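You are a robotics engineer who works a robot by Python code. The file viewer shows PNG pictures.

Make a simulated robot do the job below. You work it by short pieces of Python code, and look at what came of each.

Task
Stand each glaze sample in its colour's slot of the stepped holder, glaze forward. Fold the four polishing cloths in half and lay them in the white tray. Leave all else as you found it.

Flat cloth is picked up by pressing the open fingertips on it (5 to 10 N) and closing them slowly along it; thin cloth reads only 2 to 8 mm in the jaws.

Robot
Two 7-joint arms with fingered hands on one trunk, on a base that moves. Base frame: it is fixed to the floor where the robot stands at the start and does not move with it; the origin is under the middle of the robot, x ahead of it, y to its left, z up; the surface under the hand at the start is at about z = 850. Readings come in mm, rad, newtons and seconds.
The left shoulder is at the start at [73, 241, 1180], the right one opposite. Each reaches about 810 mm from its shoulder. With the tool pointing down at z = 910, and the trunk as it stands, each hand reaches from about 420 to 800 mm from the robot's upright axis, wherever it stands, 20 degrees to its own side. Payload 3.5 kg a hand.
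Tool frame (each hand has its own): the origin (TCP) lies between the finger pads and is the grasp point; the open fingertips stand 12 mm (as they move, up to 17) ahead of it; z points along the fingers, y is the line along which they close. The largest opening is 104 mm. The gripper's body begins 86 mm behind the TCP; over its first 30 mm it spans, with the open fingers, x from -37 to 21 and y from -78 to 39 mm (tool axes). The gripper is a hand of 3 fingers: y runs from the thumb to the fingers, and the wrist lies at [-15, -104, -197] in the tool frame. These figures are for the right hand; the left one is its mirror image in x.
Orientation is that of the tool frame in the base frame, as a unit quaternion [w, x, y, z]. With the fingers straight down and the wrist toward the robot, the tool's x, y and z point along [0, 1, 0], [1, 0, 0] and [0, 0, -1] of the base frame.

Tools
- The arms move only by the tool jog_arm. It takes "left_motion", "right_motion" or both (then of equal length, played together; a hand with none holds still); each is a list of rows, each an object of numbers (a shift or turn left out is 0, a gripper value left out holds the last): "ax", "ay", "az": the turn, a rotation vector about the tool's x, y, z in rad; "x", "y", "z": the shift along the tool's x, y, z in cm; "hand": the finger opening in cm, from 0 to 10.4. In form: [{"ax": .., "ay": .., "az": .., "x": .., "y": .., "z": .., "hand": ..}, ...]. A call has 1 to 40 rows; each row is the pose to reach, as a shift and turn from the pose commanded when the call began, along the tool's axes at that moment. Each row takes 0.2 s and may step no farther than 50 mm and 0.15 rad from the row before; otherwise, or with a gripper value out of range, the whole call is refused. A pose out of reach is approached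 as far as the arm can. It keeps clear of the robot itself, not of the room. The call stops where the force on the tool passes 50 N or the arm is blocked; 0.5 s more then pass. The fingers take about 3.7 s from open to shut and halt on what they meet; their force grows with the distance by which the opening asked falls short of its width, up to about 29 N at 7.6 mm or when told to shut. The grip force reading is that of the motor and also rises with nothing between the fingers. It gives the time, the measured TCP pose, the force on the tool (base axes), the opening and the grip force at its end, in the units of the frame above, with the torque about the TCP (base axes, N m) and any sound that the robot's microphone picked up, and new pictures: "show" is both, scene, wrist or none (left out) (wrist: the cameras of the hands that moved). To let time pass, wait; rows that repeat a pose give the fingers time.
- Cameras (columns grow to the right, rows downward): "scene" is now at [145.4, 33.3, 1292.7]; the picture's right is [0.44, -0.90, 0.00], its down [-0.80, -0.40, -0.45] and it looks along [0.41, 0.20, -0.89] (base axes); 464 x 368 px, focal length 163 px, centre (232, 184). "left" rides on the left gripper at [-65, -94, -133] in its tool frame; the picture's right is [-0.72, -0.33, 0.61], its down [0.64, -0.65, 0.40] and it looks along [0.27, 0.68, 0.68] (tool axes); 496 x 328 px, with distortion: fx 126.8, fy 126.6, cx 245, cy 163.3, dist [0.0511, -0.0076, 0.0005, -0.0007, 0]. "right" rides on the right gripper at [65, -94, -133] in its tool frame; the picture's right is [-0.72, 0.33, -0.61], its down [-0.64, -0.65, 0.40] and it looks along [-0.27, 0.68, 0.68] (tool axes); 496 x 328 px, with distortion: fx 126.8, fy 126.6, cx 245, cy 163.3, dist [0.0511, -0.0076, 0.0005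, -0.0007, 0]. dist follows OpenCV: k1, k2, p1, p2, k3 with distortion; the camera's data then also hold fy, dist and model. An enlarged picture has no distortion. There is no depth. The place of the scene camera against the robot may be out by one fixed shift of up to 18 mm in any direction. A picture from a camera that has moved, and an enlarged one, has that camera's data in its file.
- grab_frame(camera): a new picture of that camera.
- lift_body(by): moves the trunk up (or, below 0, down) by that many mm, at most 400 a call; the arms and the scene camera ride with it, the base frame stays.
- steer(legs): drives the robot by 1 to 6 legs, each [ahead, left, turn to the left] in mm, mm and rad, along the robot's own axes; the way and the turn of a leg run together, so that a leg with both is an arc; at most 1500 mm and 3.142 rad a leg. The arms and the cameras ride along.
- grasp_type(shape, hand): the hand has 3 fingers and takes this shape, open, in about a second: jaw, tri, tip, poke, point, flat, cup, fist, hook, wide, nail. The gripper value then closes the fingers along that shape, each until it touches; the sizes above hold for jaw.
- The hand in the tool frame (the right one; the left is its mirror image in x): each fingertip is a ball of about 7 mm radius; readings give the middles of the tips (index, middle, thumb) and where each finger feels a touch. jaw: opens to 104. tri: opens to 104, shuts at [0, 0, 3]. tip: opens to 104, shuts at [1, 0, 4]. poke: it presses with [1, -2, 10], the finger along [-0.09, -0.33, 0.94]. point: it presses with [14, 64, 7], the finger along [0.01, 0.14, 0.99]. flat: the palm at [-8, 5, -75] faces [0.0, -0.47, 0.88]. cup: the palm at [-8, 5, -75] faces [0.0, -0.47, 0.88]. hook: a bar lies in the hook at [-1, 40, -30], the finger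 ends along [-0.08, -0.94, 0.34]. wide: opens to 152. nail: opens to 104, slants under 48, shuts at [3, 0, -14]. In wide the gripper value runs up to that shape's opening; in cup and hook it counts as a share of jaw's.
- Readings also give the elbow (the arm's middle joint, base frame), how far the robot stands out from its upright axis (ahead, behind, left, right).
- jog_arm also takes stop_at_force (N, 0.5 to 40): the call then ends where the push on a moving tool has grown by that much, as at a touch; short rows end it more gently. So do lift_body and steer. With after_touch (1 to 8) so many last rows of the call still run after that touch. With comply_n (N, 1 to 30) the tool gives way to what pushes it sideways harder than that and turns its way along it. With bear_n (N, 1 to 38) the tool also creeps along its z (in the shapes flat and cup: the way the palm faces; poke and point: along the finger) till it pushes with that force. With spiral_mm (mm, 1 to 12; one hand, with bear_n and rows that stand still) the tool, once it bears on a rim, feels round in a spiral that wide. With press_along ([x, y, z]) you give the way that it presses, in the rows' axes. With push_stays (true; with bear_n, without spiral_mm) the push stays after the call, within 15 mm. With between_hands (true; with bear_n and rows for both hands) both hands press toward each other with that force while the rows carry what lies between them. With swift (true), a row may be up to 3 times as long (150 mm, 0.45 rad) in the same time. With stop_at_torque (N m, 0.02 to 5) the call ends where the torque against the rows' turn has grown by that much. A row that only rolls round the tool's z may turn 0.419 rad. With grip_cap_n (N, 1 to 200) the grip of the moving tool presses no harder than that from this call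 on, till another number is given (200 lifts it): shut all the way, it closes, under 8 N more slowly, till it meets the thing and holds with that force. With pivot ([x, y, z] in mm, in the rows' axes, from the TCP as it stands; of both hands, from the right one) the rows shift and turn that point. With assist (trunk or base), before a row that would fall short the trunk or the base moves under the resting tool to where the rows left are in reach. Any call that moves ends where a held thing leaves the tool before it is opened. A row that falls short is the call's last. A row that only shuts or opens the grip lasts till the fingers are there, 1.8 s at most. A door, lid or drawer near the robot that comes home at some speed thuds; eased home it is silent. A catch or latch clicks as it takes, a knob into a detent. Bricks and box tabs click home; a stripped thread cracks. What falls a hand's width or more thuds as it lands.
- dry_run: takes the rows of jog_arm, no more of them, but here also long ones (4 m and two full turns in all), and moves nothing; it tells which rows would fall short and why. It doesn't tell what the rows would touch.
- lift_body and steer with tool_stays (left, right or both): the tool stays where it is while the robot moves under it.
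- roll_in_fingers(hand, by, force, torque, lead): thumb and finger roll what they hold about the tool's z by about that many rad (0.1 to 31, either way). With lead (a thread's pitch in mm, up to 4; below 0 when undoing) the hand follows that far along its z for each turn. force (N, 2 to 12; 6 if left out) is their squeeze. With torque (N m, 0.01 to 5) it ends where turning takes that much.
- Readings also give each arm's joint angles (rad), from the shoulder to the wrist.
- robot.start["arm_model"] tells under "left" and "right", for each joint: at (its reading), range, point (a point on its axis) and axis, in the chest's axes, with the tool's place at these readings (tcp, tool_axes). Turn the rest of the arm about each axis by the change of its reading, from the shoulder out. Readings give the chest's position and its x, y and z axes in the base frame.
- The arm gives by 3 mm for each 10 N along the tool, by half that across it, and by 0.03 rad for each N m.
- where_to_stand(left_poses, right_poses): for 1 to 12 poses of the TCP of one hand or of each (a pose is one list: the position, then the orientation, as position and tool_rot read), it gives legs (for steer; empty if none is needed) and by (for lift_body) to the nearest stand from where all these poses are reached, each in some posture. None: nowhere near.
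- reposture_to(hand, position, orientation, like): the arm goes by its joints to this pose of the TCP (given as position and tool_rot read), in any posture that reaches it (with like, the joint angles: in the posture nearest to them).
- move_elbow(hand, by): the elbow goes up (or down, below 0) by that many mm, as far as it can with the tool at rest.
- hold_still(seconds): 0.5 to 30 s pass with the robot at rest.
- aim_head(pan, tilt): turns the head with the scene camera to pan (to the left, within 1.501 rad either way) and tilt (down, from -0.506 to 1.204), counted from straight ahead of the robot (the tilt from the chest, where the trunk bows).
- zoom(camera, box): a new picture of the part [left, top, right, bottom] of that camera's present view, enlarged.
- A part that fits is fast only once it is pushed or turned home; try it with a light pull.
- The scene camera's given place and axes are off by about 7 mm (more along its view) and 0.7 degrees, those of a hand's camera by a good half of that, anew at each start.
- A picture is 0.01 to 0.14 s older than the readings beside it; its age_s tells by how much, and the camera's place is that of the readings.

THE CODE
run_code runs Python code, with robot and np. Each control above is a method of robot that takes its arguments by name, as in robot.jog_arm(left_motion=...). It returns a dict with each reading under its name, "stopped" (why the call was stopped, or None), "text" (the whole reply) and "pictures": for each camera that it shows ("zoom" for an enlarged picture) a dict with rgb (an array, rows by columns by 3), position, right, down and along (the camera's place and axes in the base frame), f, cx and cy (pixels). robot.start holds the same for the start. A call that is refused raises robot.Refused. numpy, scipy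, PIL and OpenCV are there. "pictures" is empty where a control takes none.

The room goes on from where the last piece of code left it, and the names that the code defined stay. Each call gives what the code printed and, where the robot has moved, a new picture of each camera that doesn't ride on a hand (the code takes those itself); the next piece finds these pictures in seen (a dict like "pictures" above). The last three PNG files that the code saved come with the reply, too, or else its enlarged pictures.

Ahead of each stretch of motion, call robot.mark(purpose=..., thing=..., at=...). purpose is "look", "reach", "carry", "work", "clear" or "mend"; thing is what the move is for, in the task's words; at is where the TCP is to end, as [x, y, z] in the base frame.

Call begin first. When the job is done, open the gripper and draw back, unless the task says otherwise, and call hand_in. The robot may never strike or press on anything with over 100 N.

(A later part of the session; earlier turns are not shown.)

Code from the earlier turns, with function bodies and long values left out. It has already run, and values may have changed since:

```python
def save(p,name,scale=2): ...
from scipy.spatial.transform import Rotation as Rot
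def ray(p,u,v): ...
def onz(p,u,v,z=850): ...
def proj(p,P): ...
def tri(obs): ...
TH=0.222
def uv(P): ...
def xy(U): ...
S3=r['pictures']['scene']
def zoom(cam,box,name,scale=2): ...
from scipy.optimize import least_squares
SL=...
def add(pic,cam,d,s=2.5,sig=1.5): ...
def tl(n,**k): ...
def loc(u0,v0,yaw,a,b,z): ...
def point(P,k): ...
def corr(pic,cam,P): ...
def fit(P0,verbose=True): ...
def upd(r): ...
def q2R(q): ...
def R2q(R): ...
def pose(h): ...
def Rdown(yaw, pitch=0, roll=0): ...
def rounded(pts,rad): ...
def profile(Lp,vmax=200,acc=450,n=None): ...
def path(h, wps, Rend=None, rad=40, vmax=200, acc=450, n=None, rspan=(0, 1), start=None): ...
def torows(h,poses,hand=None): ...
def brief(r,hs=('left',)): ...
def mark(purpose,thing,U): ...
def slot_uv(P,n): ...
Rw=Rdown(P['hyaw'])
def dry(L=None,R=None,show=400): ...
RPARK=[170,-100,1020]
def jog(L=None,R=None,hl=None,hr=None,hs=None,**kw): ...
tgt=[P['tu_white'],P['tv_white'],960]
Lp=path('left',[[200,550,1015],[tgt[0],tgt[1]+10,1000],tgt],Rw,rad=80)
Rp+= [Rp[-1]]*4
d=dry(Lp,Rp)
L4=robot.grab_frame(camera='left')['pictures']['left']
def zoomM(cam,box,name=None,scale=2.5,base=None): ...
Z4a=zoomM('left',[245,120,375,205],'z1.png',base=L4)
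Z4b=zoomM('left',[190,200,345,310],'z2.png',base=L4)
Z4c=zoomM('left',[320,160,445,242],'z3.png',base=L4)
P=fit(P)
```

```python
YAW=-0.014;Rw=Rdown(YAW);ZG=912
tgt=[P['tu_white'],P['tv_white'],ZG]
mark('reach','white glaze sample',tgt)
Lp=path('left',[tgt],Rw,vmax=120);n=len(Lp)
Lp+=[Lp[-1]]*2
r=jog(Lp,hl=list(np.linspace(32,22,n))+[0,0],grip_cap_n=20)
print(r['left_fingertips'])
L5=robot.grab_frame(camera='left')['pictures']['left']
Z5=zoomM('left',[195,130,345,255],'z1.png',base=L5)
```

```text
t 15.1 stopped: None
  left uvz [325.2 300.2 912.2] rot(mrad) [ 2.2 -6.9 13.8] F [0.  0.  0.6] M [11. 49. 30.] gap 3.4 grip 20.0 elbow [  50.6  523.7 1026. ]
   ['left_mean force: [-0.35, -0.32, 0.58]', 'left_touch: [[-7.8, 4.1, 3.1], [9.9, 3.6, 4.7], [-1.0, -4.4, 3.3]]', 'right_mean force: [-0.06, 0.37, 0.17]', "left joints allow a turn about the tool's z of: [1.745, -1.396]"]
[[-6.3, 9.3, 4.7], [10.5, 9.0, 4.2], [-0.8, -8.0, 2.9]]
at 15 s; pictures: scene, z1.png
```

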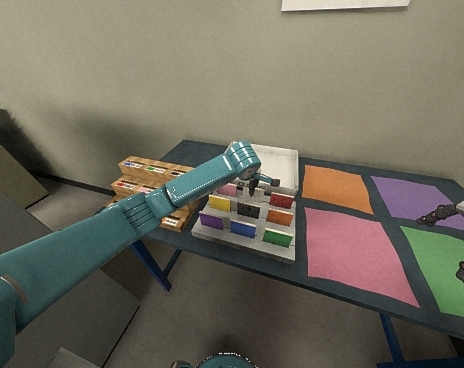

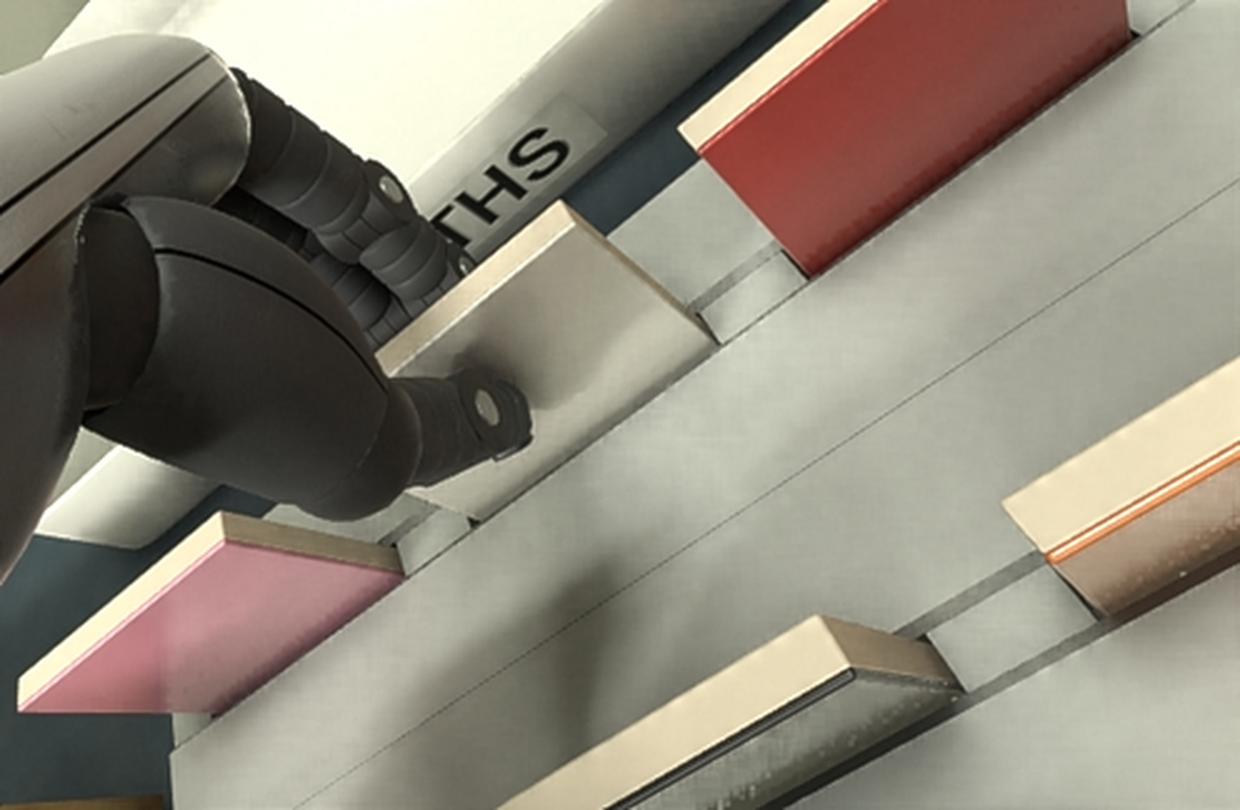

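```python
def toolray(pic,cam,P,a,b,h='left',st=None):
    p0,R0_=pose(h) if st is None else st
    o,d=ray(corr(pic,cam,P),a,b);return R0_.inv().apply(o-p0),R0_.inv().apply(d)
def onplane(pic,a,b,axis,val,cam='left',st=None):
    o,d=toolray(pic,cam,P,a/2.5,b/2.5,cam,st);return o+d*(val-o[axis])/d[axis]
print('joint discs',onplane(Z5,391,187,0,-14),onplane(Z5,462,263,0,-13),'thumb',onplane(Z5,487,405,0,-9))
print('outline',[onplane(Z5,a,b,0,-9).round() for a,b in ((232,68),(300,110),(385,162),(420,210),(470,255))])
print('tile top right corners',onplane(Z5,560,200,1,3.5),onplane(Z5,583,236,1,-3.5))
```

```text
joint discs [-14.   27.9 -31. ] [-13.   16.5 -12.6] thumb [ -9.  -19.3 -19.7]
outline [array([ -9.,  47., -64.]), array([ -9.,  48., -46.]), array([ -9.,  51., -19.]), array([ -9.,  38., -12.]), array([-9., 31.,  3.])]
tile top right corners [-39.8   3.5 -22.1] [-39.1  -3.5 -18.7]
at 15 s; pictures: none, as the robot has not moved
```

```python
def carry(n,zg,off=(0,0),hover=9,via=None):
    s=slot_uv(P,n);p=uv(pose('left')[0]);drop=zg-(P['zT']-P['W'])
    tgt=[s[0]+off[0],s[1]+off[1],s[2]+drop+hover]
    wps=[[p[0],p[1],via[0]]]+via[1]+[[tgt[0],tgt[1],via[2]],tgt]
    return tgt,wps
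tgt,wps=carry('white',ZG,via=(1012,[[185,430,1005]],965))
Lp=path('left',wps,Rw,rad=[25,90,25],vmax=200,acc=300)
print(len(Lp));print(np.array([uv(p) for p,_ in Lp]))
d=dry(Lp)
```

```text
19
[[ 325.2  300.2  918. ]
 [ 325.2  300.2  935.4]
 [ 325.2  300.2  964.3]
 [ 322.6  302.6 1002.1]
 [ 296.   327.2 1010.5]
 [ 267.2  353.9 1009.1]
 [ 238.8  381.  1007.6]
 [ 214.7  411.9 1005.3]
 [ 196.7  446.6 1002.1]
 [ 186.   484.1  998.1]
 [ 182.   522.9  993.5]
 [ 180.8  561.8  988.6]
 [ 179.5  600.8  983.8]
 [ 178.3  639.8  979. ]
 [ 177.   678.8  974.1]
 [ 175.8  716.8  969.4]
 [ 174.9  744.2  961.5]
 [ 174.7  751.8  946.3]
 [ 174.7  752.2  940.5]]
    every row is in reach
at 15 s; pictures: scene
```

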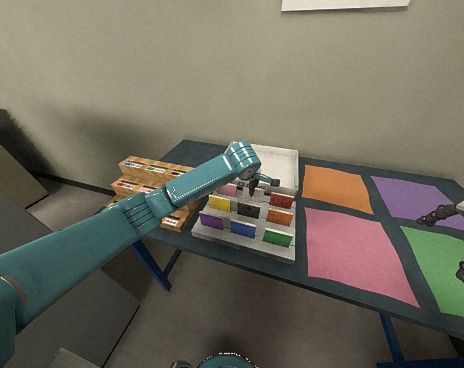

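```python
mark('carry','white glaze sample',tgt)
r=jog(Lp)
L6=robot.grab_frame(camera='left')['pictures']['left'];save(L6,'left.png',2.5)
Z6=zoomM('left',[215,160,325,235],'z1.png',base=L6)
```

```text
t 19.4 stopped: None
  left uvz [174.3 752.2 942.1] rot(mrad) [-3.8  8.1 16.6] F [ 0.3 -0.6 -0.6] M [72. 45. 40.] gap 3.4 grip 20.3 elbow [-198.3  765.5 1219. ]
   ['left_touch: [[-6.6, 4.1, 2.9], [10.1, 3.6, 3.6], [-1.0, -3.3, 3.3]]', "left joints allow a turn about the tool's z of: [1.92, -3.142]"]
at 19 s; pictures: scene, left.png, z1.png
```

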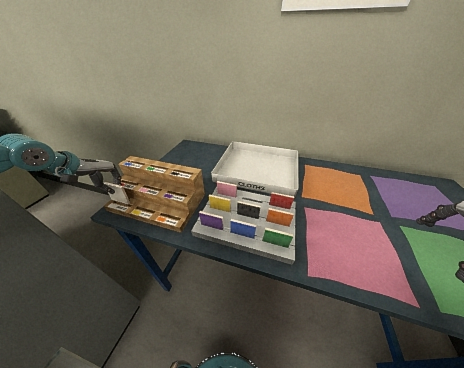

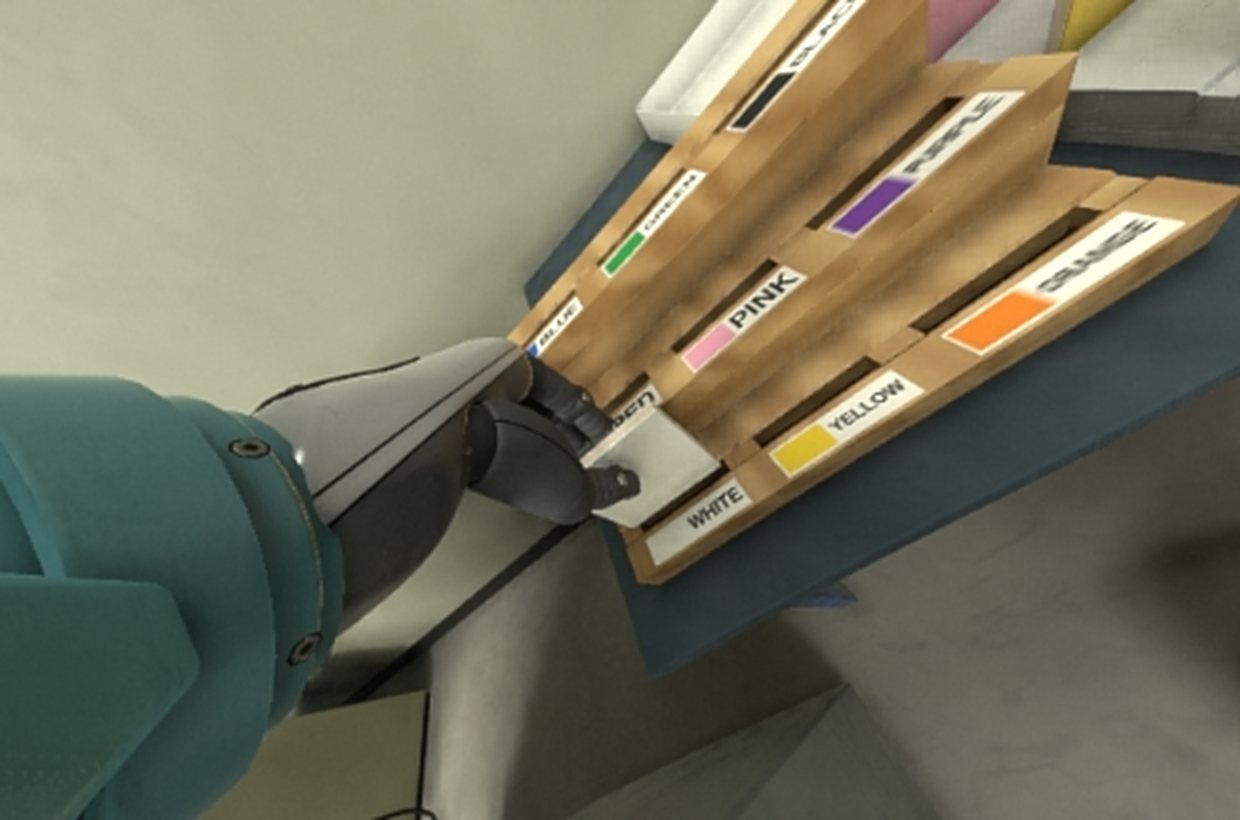

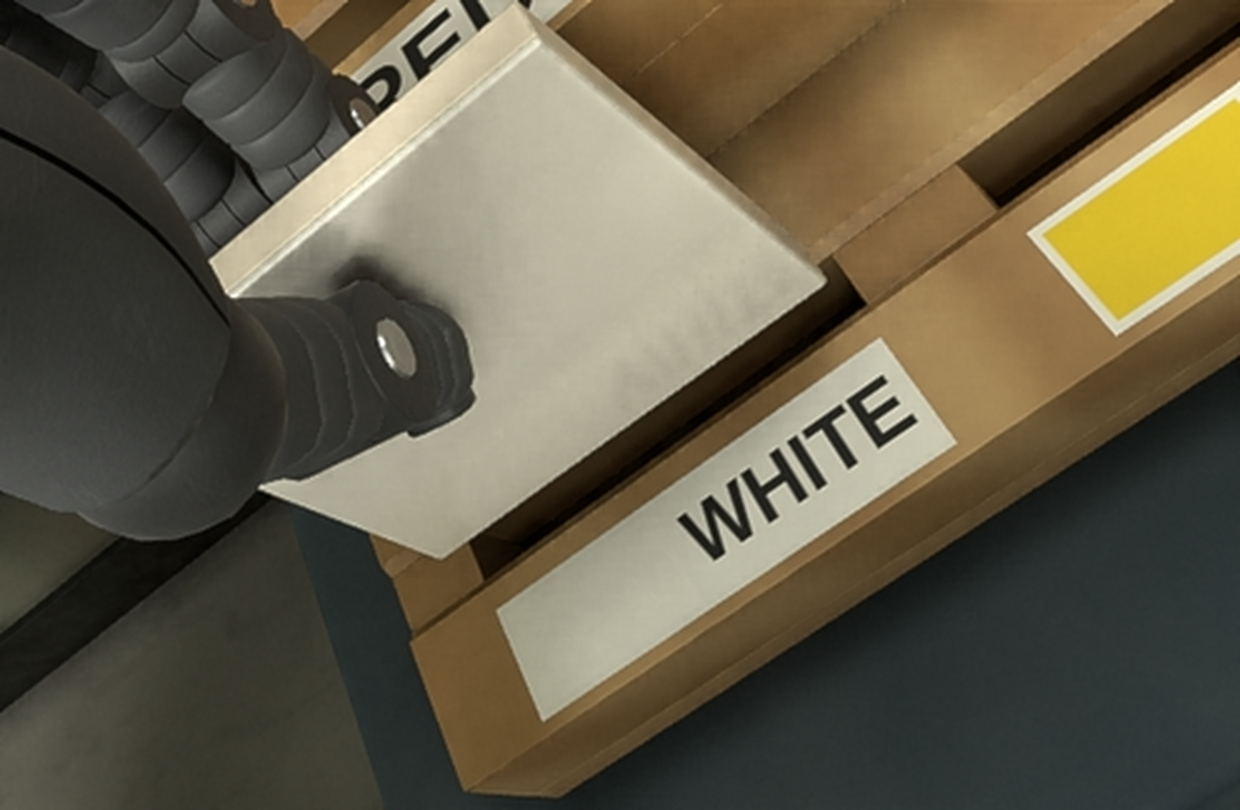

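```python
Z6b=zoomM('left',[228,152,312,240],'z1.png',base=L6)
Z6c=zoomM('left',[255,15,496,200],'z2.png',base=L6)
Z6s=zoomM('scene',[98,175,148,222],'z3.png',base=S3)
```

```text
at 19 s; pictures: z1.png, z2.png, z3.png
```

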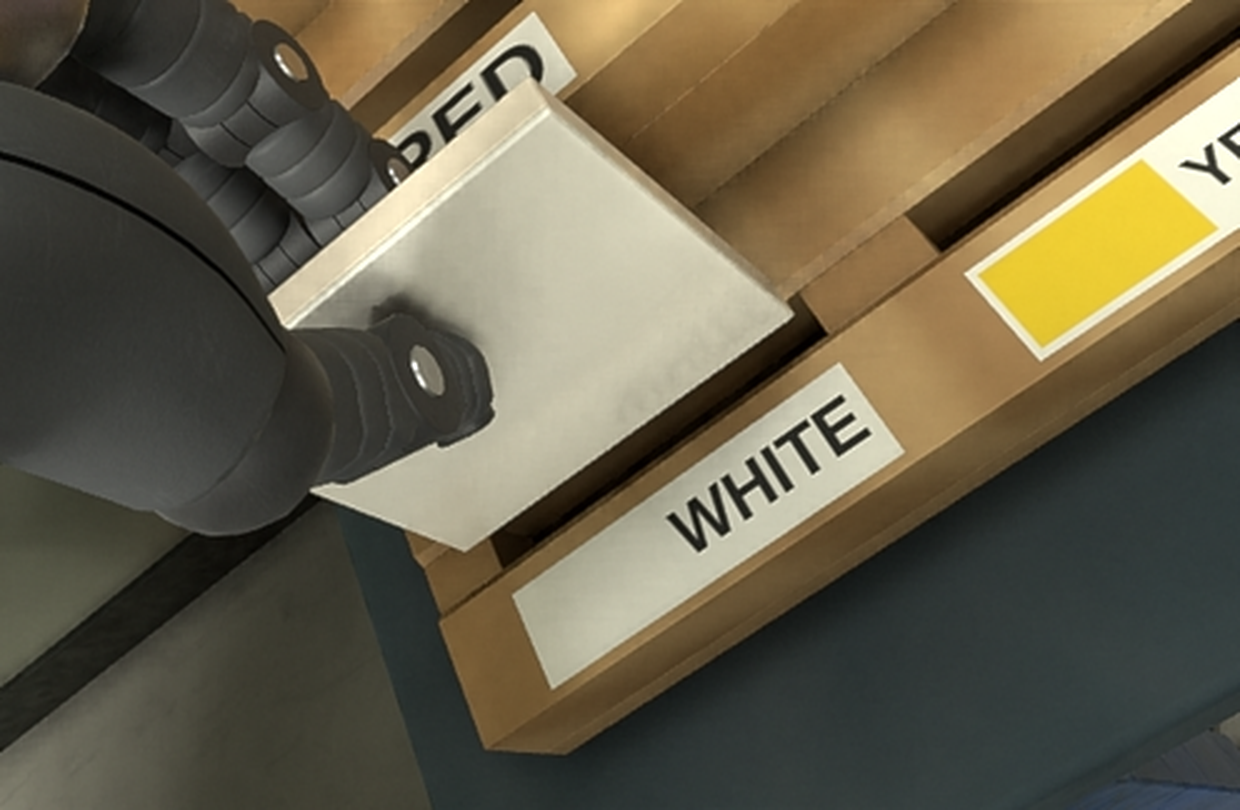

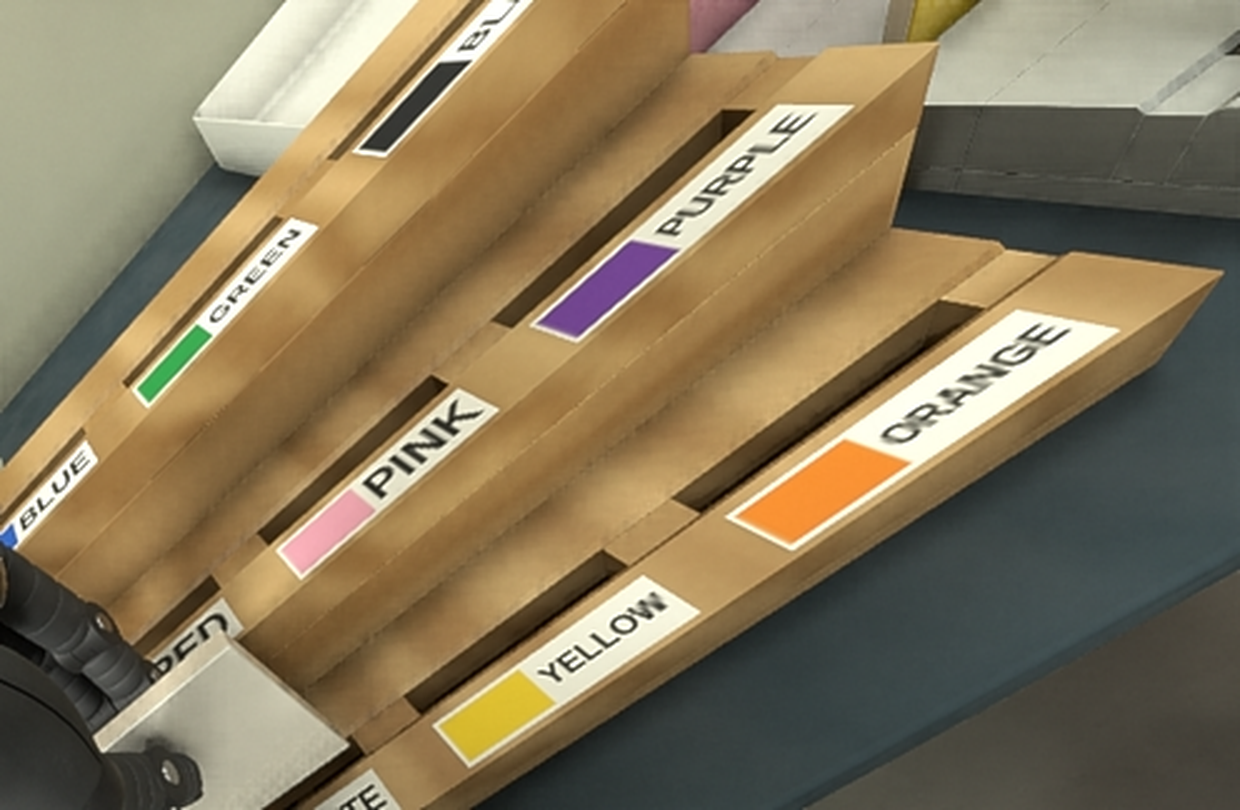

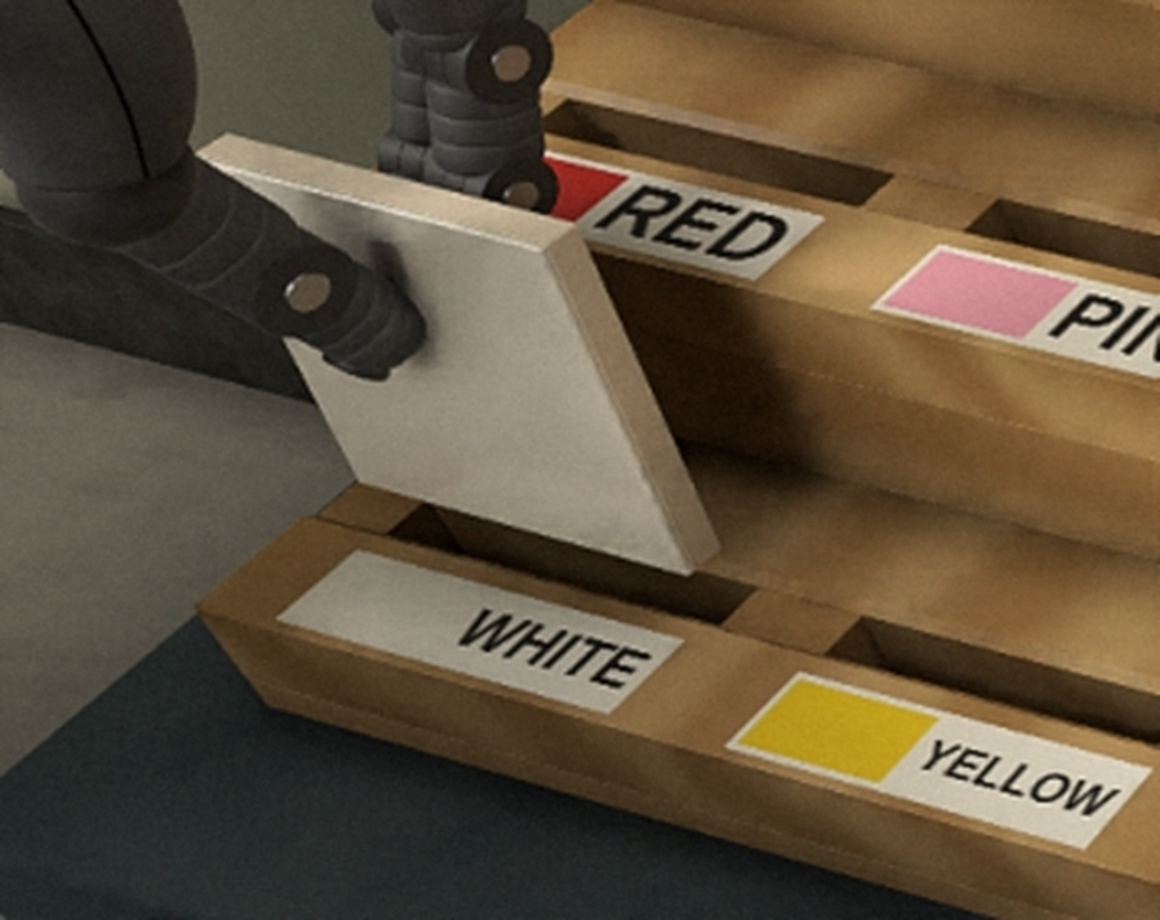

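```python
add(Z6b,'left',{'S:white,BR':(798,293),'S:yellow,BL':(906,213),'H:0,1,1':(486,749),'H:0,1,0':(567,755),'S:white,FR':(829,334),'S:white,FL':(502,569),'S:yellow,FL':(943,252)},sig=2)
add(Z6c,'left',{'H:1,0,2':(939,43),'H:2,0,2':(692,53),'H:1,0,1':(891,228),'H:0,0,1':(1224,271),'H:0,0,0':(1160,362),'S:purple,BR':(722,109),'S:purple,BL':(491,322),'S:pink,BR':(431,374),'S:pink,BL':(257,534),'S:orange,BR':(940,299),'S:orange,BL':(671,499),'S:yellow,BR':(603,550),'S:yellow,BL':(405,696),'S:red,BR':(207,575),'S:green,BR':(276,216),'S:green,BL':(122,381),'S:black,BL':(326,158),'S:blue,BR':(81,428)})
add(Z6s,'scene',{'H:0,1,1':(195,607),'H:0,1,0':(268,706),'S:white,BL':(427,503),'S:white,BR':(757,587),'S:yellow,BL':(862,615),'S:red,BL':(566,100),'S:red,BR':(893,174),'S:pink,BL':(998,198)},sig=2.5)
P=fit(P)
def tilepts(x,k):
    # k: e.g. 'TFR' top/bottom(B), front/back(K), left/right ; x=(u,v,z of bottom centre, rx,ry,rz mrad in table frame rel. holder yaw)
    l=np.array([P['T']/2*(1 if k[1]=='K' else -1),P['W']/2*(1 if k[2]=='L' else -1),P['W'] if k[0]=='T' else 0])
    R=Rot.from_rotvec([0,0,P['hyaw']])*Rot.from_rotvec(np.array(x[3:6])/1000)
    return xy(np.array(x[:3])+R.apply(l))
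def fittile(n,views,x0=None):
    s=slot_uv(P,n);x0=np.array([s[0],s[1],s[2]+9,0,0,0.]) if x0 is None else x0
    cs=[(corr(z,z['cam'],P),d) for z,d in views]
    def res(x):
        out=[]
        for c,d in cs:
            for k,v in d.items():
                v=np.array(v,float)
                if '-' in k:
                    a,b=[proj(c,tilepts(x,kk))[0]*2.5 for kk in k.split('-')];t=(b-a)/np.linalg.norm(b-a)
                    out.append(((v-a)[0]*t[1]-(v-a)[1]*t[0])/2)
                else: out+=list((proj(c,tilepts(x,k))[0]*2.5-v)/2)
        return np.array(out+list((x-x0)/np.array([5,5,5,60,80,60])))
    r=least_squares(res,x0);sd=np.sqrt(np.diag(np.linalg.inv(r.jac.T@r.jac)))
    x=r.x;print('tile bottom - slot',np.round(x[:3]-s,2).tolist(),'rot about u,v,z mrad',x[3:],'sd',np.round(sd,2).tolist(),'res',r.fun[:-6])
    print('tile bottom - TCP',x[:3]-uv(pose('left')[0]))
    return x
vl=(Z6b,{'TKR':(528,77),'TFR':(551,110),'BFR':(794,316),'BFL':(466,552),'TKR-TKL':(268,296),'TFR-TFL':(289,329),'TFL-BFL':(310,490)})
vs=(Z6s,{'TKL':(227,133),'TFL':(196,153),'TKR':(574,222),'TFR':(545,253),'BFR':(691,575),'BKR':(721,549),'BFL':(358,483)})
fittile('white',[vl]);fittile('white',[vs]);x=fittile('white',[vl,vs])
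```

```text
rms 0.7742850248345836
hu=139.8±1.8, hv=497.8±1.8, hyaw=-0.0130±0.0006, zt=846.2±1.8, L=309.1±0.3, D=62.0±0.1, H1=27.4±0.2, H2=77.4±0.2, H3=127.4±0.3, sf=26.0±0.2, sw=9.6±0.2, b0=16.4±0.1, sl=76.7±0.1, p=100.1±0.1, c=2.1±0.1, sd=19.3±0.4, ru=135.2±1.8, rv=147.7±1.8, ryaw=-0.0137±0.0009, RL=309.6±0.4, RD=224.0±0.9, RH=27.9±0.4, W=74.6±0.1, T=7.1±0.1, zT=928.5±1.8, tu_green=173.9±1.8, tv_green=202.2±1.8, tu_blue=175.2±1.8, tv_blue=302.2±1.8, tu_purple=176.5±1.8, tv_purple=402.2±1.8, tu_orange=248.6±1.8, tv_orange=201.2±1.8, tu_black=250.2±1.8, tv_black=301.1±1.8, tu_yellow=251.5±1.8, tv_yellow=401.1±1.8, tu_red=323.7±1.8, tv_red=200.0±1.8, tu_white=324.7±1.8, tv_white=300.0±1.8, tu_pink=326.4±1.8, tv_pink=400.0±1.8, scene0=-3.0±1.9, scene1=14.2±2.0, scene2=5.3±1.8, scene3=-8.9±1.6, scene4=20.3±1.0, scene5=10.7±0.5, left0=1.0±1.8, left1=-0.4±1.8, left2=-1.5±1.8, left3=-2.8±0.5, left4=-4.0±0.7, left5=-5.1±0.4, right0=-1.5±1.8, right1=-1.8±1.8, right2=0.2±1.8, right3=3.6±1.5, right4=0.4±1.4, right5=-1.4±1.0
right H:2,0,2 [1.6 3.5]
left S:orange,BR [-3.1 -0.6]
tile bottom - slot [-0.51, -0.16, 10.45] rot about u,v,z mrad [13.7 84.9 -3.9] sd [0.46, 0.41, 0.88, 3.96, 6.94, 5.95] res [ 1.   0.1 -0.9 -0.1  0.1 -0.3 -0.3 -0.1 -1.2  1.   0.2]
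tile bottom - TCP [ -0.9   0.1 -58.1]
tile bottom - slot [0.21, 0.51, 10.12] rot about u,v,z mrad [17.5 87.  -4.9] sd [0.82, 1.46, 1.14, 3.66, 4.06, 3.9] res [ 0.9  0.1 -2.1  1.2  2.   1.3 -0.8 -2.2 -0.7  0.2 -0.4  0.6  1.1 -1.2]
tile bottom - TCP [ -0.1   0.7 -58.4]
tile bottom - slot [-0.17, 0.08, 10.24] rot about u,v,z mrad [16.2 86.8 -4.5] sd [0.2, 0.23, 0.21, 2.5, 2.94, 2.92] res [ 0.8 -0.3 -1.2 -0.6 -0.6 -0.3 -0.9 -0.6 -0.4  1.9 -0.4  0.6  0.8 -2.5  2.   1.7  1.8 -1.1 -1.7 -0.6  0.9 -0.3  1.2  1.1 -0.3]
tile bottom - TCP [ -0.5   0.3 -58.3]
at 19 s; pictures: none, as the robot has not moved
```

```python
def insert(n,x,hs=(7,4,1.5,-0.5,-2.5,-5,-9,-13,-16,-18,-19.2),F=5):
    s=slot_uv(P,n);p0,R0_=pose('left')
    Rb=Rot.from_rotvec([0,0,TH+P['hyaw']]);dR=Rb*Rot.from_rotvec(-np.array(x[3:6])/1000)*Rb.inv()
    b=xy(x[:3]);ps=[]
    for i,h in enumerate(hs):
        f=min(1,(i+1)/2);R=Rot.from_rotvec(dR.as_rotvec()*f)
        bt=xy([s[0],s[1],s[2]+h]);bt[:2]=b[:2]+(bt[:2]-b[:2])*f
        ps.append((bt+R.apply(p0-b),R*R0_))
    mark('carry',n+' glaze sample',uv(ps[-1][0]))
    r=jog(ps,stop_at_force=F)
    print('target',uv(ps[-1][0]),'short by',uv(pose('left')[0])-uv(ps[-1][0]))
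    return r
r=insert('white',x)
Z7=zoomM('left',[228,152,312,240],'z1.png')
Z7s=zoomM('scene',[98,175,148,222],'z3.png',base=S3)
```

```text
t 22.2 stopped: stopped in row 11 (left hand): the force on the tool changed by as much as was asked; the commanded pose now lies on the row's line, as far along as the tool got
  left uvz [168.7 752.9 915.5] rot(mrad) [-86.8 -12.5   5.1] F [-2.5  0.9  0.2] M [-48. -30. -20.] gap 3.4 grip 20.1 elbow [-203.6  764.6 1225. ]
   ['left_touch: [[-7.1, 4.1, 2.6], [10.0, 4.0, 4.0], [-1.3, -4.7, 2.7]]', "left joints allow a turn about the tool's z of: [0.0, 0.0]", "stopped in row 11 (left hand): the force on the tool changed by as much as was asked; the commanded pose now lies on the row's line, as far along as the tool got"]
target [169.4 753.1 912.5] short by [-0.7 -0.2  3. ]
at 22 s; pictures: scene, z1.png, z3.png
```

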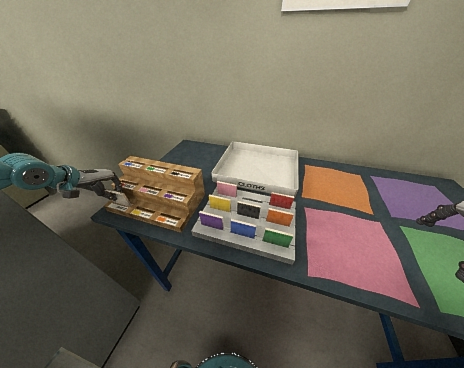

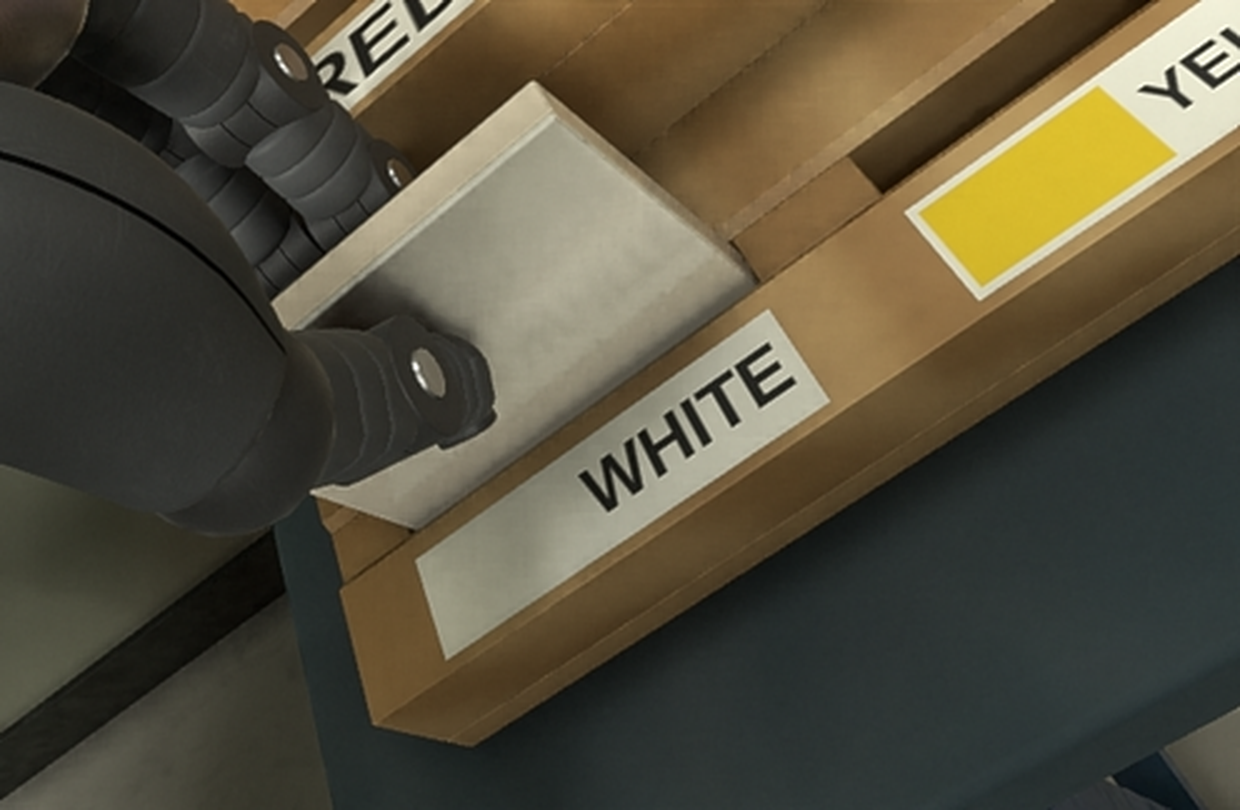

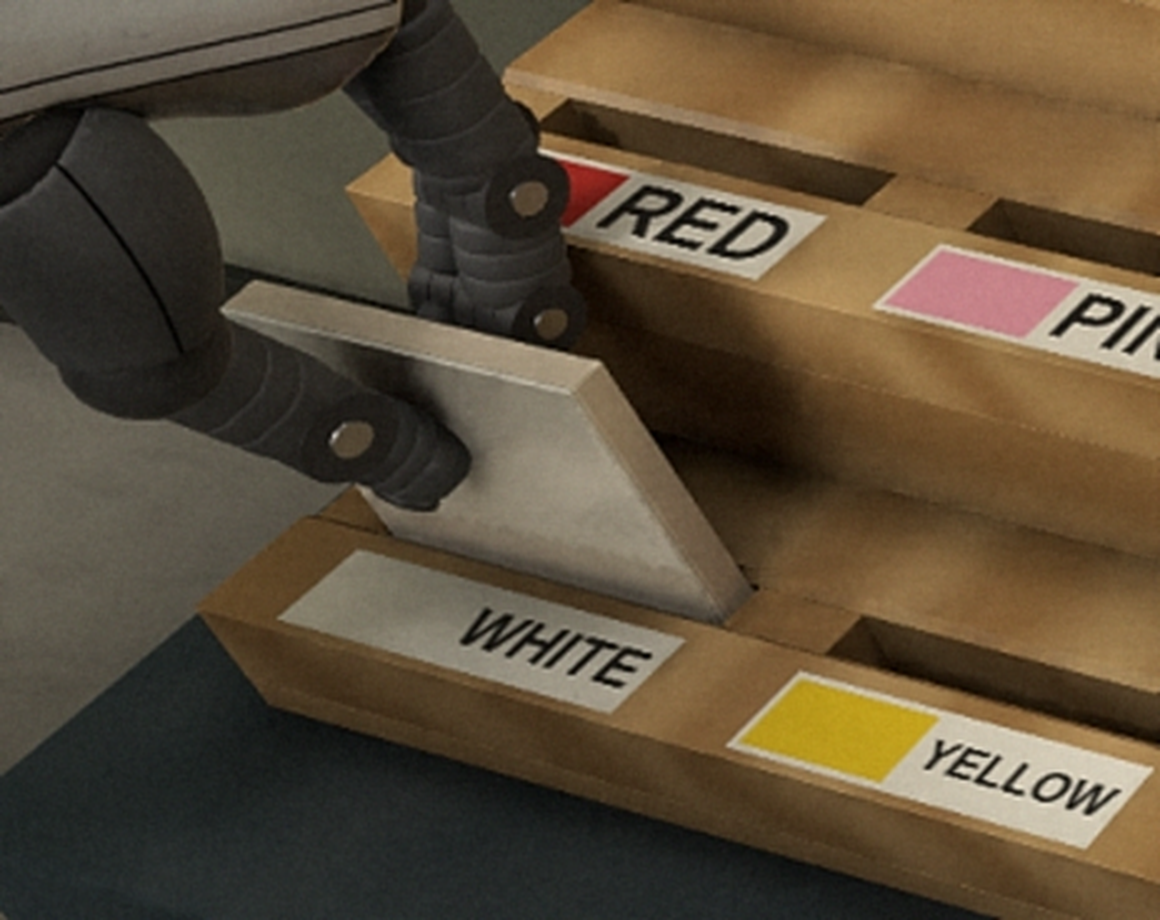

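```python
YAW=-0.0135;Rw=Rdown(YAW);ZG=916;DU=-4.0
def release(n,du=-1.0,dz=0):
    p,R=pose('left');q=p+xy([du,0,dz])
    mark('clear',n+' glaze sample',uv(q)+[0,0,45])
    return jog([(q,R),(q,R)],hl=13)
def pick(n,wps,rad,open_from=3,pitch=0):
    t=[P['tu_'+n]+DU,P['tv_'+n],ZG]
    Lp=path('left',wps+[[t[0],t[1],975],t],Rdown(YAW,pitch),rad=rad,vmax=210,acc=320,rspan=(0.08,0.7))
    m=len(Lp);hl=[13]*open_from+[28]*(m-open_from-2)+[25,22]
    Lp+=[Lp[-1]]*2;hl+=[0,0]
    d=robot.dry_run(left_motion=torows('left',Lp))
    if 'every row is in reach' not in d['text']: print(d['text']);raise RuntimeError('reach')
    mark('reach',n+' glaze sample',t)
    return jog(Lp,hl=hl)
release('white',du=-1.5,dz=-1)
p=uv(pose('left')[0])
r=pick('yellow',[[p[0]-2,p[1],975],[190,480,980]],rad=[22,70,25])
Z8=zoomM('left',[195,130,345,255],'z1.png')
Z8s=zoomM('scene',[98,175,148,222],'z3.png',base=S3)
```

```text
t 23.1 stopped: None
  left uvz [167.  752.5 914.7] rot(mrad) [-86.8 -12.5   5.1] F [-3.2  0.2  1.6] M [-32.  38. -10.] gap 11.0 grip 0.1 elbow [-203.6  764.6 1227. ]
   ['left_touch: [-, [10.5, 35.7, -10.3], -]', "left joints allow a turn about the tool's z of: [0.0, 0.0]"]
t 28.5 stopped: None
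  left uvz [247.7 400.5 916.2] rot(mrad) [-2.8 -0.3 16.6] F [ 1.3 -0.2  1.1] M [ 77. 116.  20.] gap 2.3 grip 19.9 elbow [ -10.4  630.8 1017. ]
   ['left_mean force: [1.15, 0.05, 0.82]', 'left_touch: [[-5.5, 2.7, 4.5], [10.1, 2.4, 4.7], [-0.1, -4.7, 3.2]]', 'right_mean force: [0.14, 0.13, 0.16]', "left joints allow a turn about the tool's z of: [3.665, -2.094]"]
at 29 s; pictures: scene, z1.png, z3.png
```

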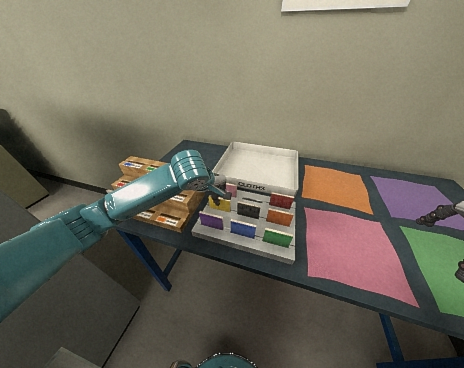

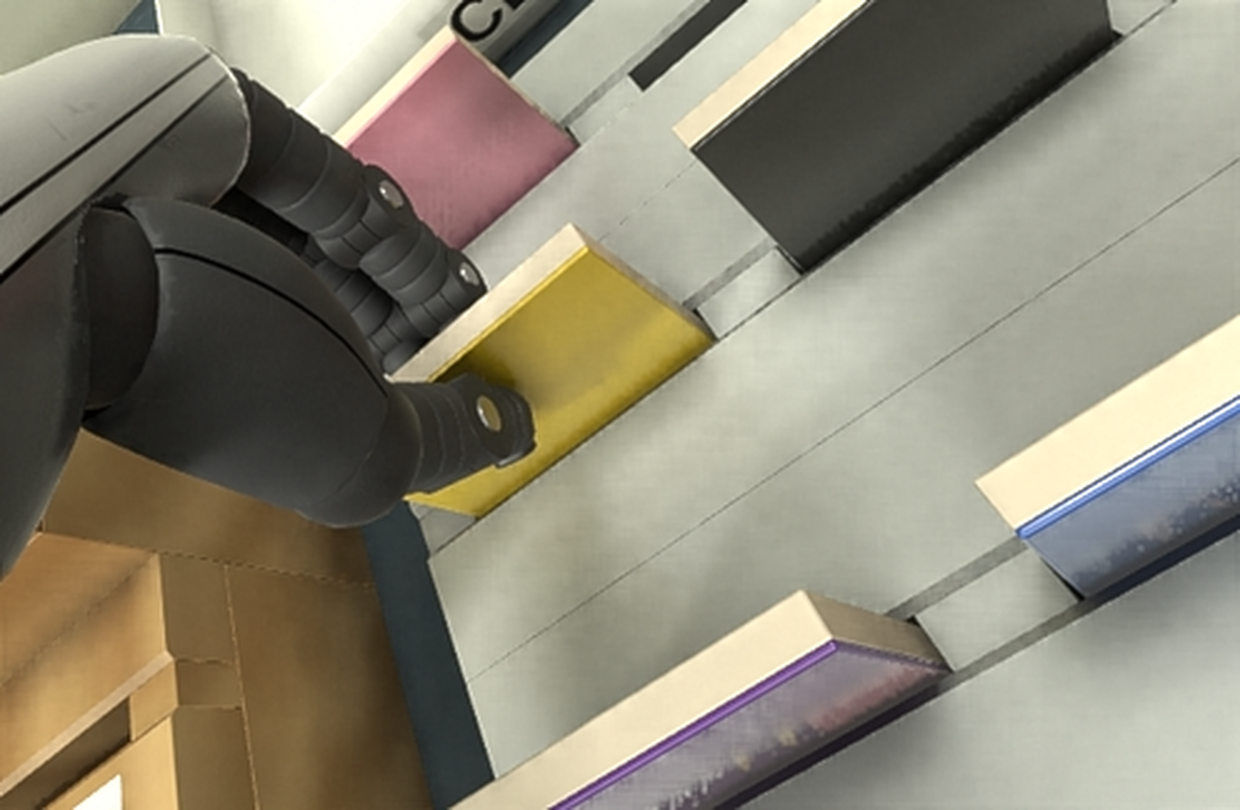

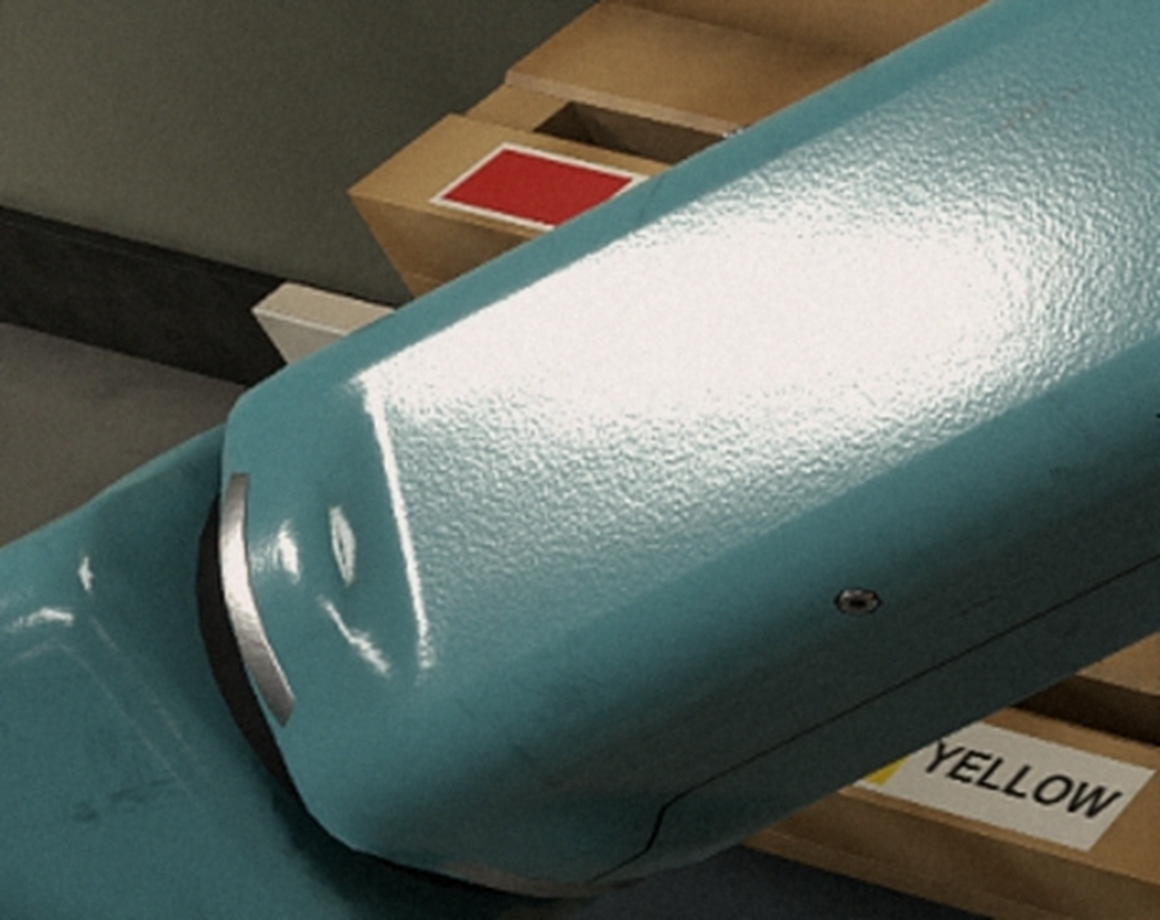

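```python
def hoverpics(n):
    global ZH,ZHs
    ZH=zoomM('left',[228,152,312,240],'z1.png')
    c=proj(corr(S3,'scene',P),xy(slot_uv(P,n)+[0,0,30]))[0]
    ZHs=zoomM('scene',[c[0]-27,c[1]-22,c[0]+27,c[1]+22],'z2.png',base=S3)
    i,j=SL[n]
    for z in (ZH,ZHs):
        c=corr(z,z['cam'],P);o={}
        for m,(a,b) in SL.items():
            for k in ('BL','BR'):
                q=proj(c,point(P,f'S:{m},{k}'))[0]*2.5
                if 0<q[0]<z['rgb'].shape[1]*2.5 and 0<q[1]<z['rgb'].shape[0]*2.5: o[f'{m},{k}']=tuple(np.round(q).astype(int).tolist())
        print(z['cam'],o)
def docarry(n,via,rad,pitch=0,off=(0,0),hover=8):
    tgt,wps=carry(n,ZG,via=via,off=off,hover=hover)
    Lp=path('left',wps,Rdown(YAW,pitch),rad=rad,vmax=200,acc=300,rspan=(0.25,0.9))
    d=robot.dry_run(left_motion=torows('left',Lp))
    if 'every row is in reach' not in d['text']: print(d['text']);raise RuntimeError('reach')
    mark('carry',n+' glaze sample',tgt)
    r=jog(Lp);hoverpics(n);return r
r=docarry('yellow',(1015,[[178,450,1005]],968),[25,50,25],pitch=-0.05,off=(DU-2,0))
```

```text
t 31.8 stopped: None
  left uvz [166.3 652.8 943.3] rot(mrad) [-47.2   1.9  12.2] F [-0.  -0.5  0. ] M [62. 48. 50.] gap 1.9 grip 20.1 elbow [-195.4  764.8 1221. ]
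   ['left_touch: [[-6.4, 3.1, 3.9], [9.8, 2.5, 4.0], [-0.2, -4.8, 2.9]]', "left joints allow a turn about the tool's z of: [0.175, -2.269]"]
left {'orange,BL': (898, 202), 'yellow,BL': (482, 509), 'yellow,BR': (791, 281), 'white,BL': (151, 753), 'white,BR': (397, 571), 'pink,BL': (242, 201), 'red,BR': (168, 267)}
scene {'orange,BL': (988, 650), 'yellow,BL': (487, 515), 'yellow,BR': (868, 617), 'white,BL': (21, 389), 'white,BR': (375, 484), 'purple,BL': (1128, 185), 'pink,BL': (632, 70), 'pink,BR': (1009, 157), 'red,BR': (521, 44)}
at 32 s; pictures: scene, z1.png, z2.png
```

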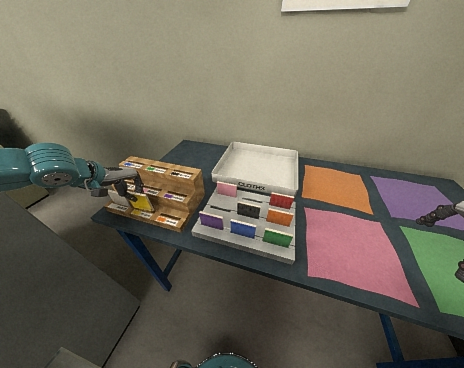

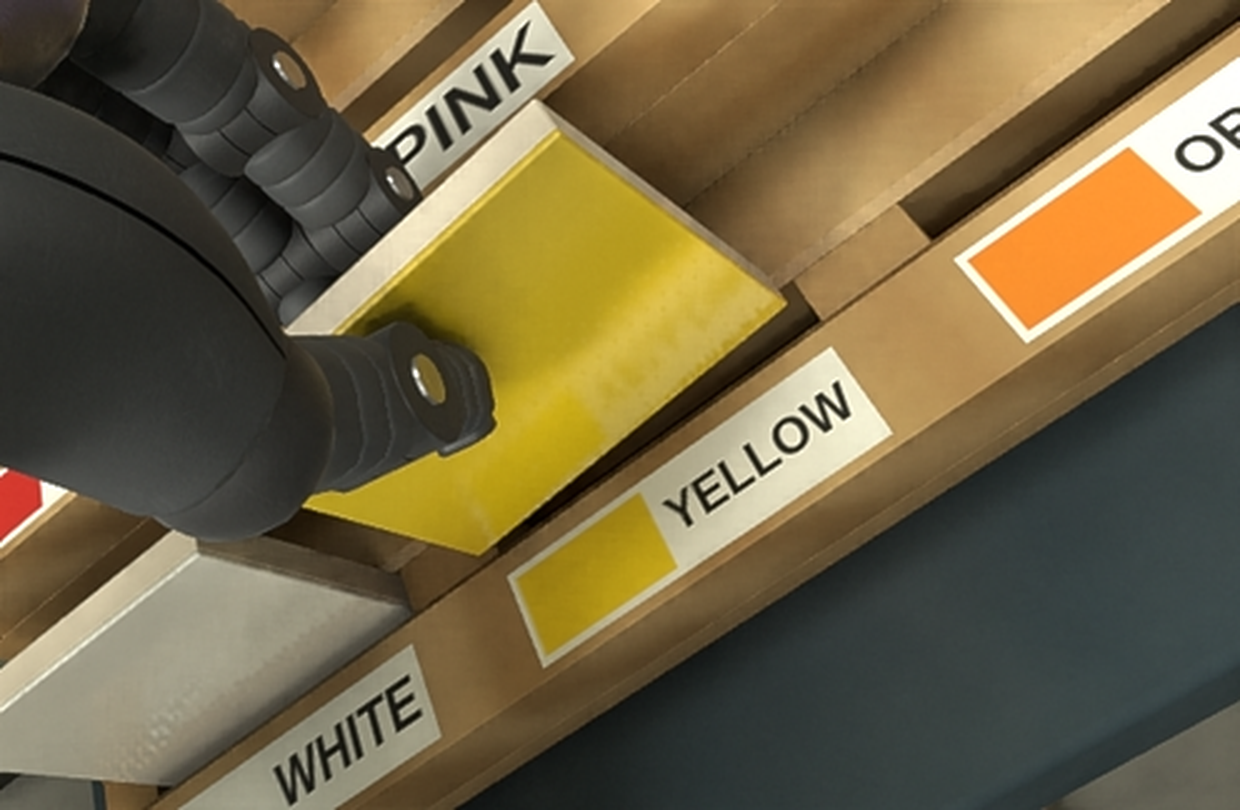

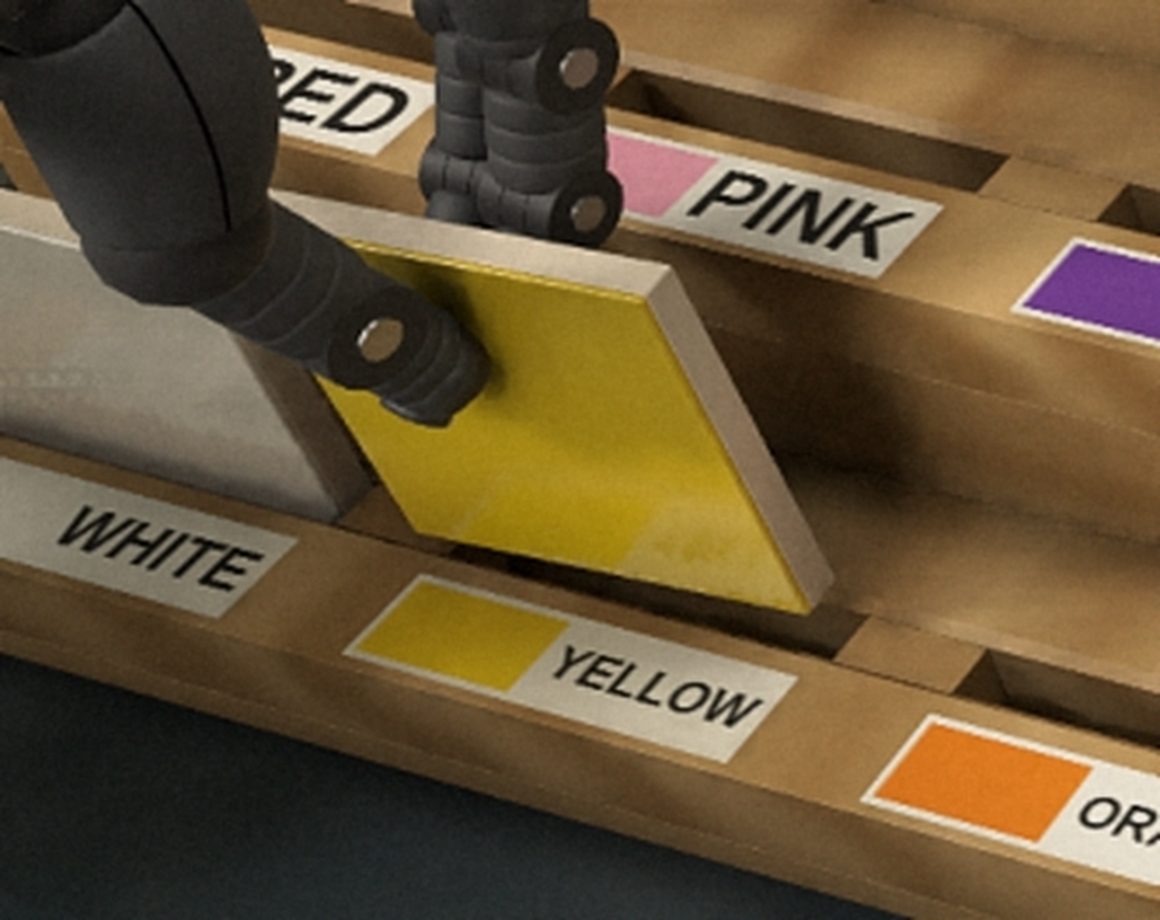

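```python
x=fittile('yellow',[(ZH,{'TKR':(535,98),'TFR':(559,131),'BFR':(787,301),'BFL':(481,556),'TKR-TKL':(284,330),'TFR-TFL':(338,335),'TFL-BFL':(303,505)}),
 (ZHs,{'TKR':(669,265),'TFR':(644,298),'BFR':(809,613),'BKR':(835,581),'BFL':(415,533),'TKR-TKL':(275,189),'TFR-TFL':(345,240)})])
```

```text
tile bottom - slot [-2.25, 0.47, 7.74] rot about u,v,z mrad [ -6.5 -27.3  56.3] sd [0.23, 0.24, 0.31, 2.44, 3.02, 3.18] res [-0.3 -0.5 -0.5 -0.8  0.1  0.6 -0.9 -0.5 -0.4  1.2  0.1  1.1  0.2 -1.1  0.3  0.1  0.6 -0.3 -0.   0.4 -0.2 -1.  -1.1]
tile bottom - TCP [  4.1  -0.  -62. ]
at 32 s; pictures: none, as the robot has not moved
```

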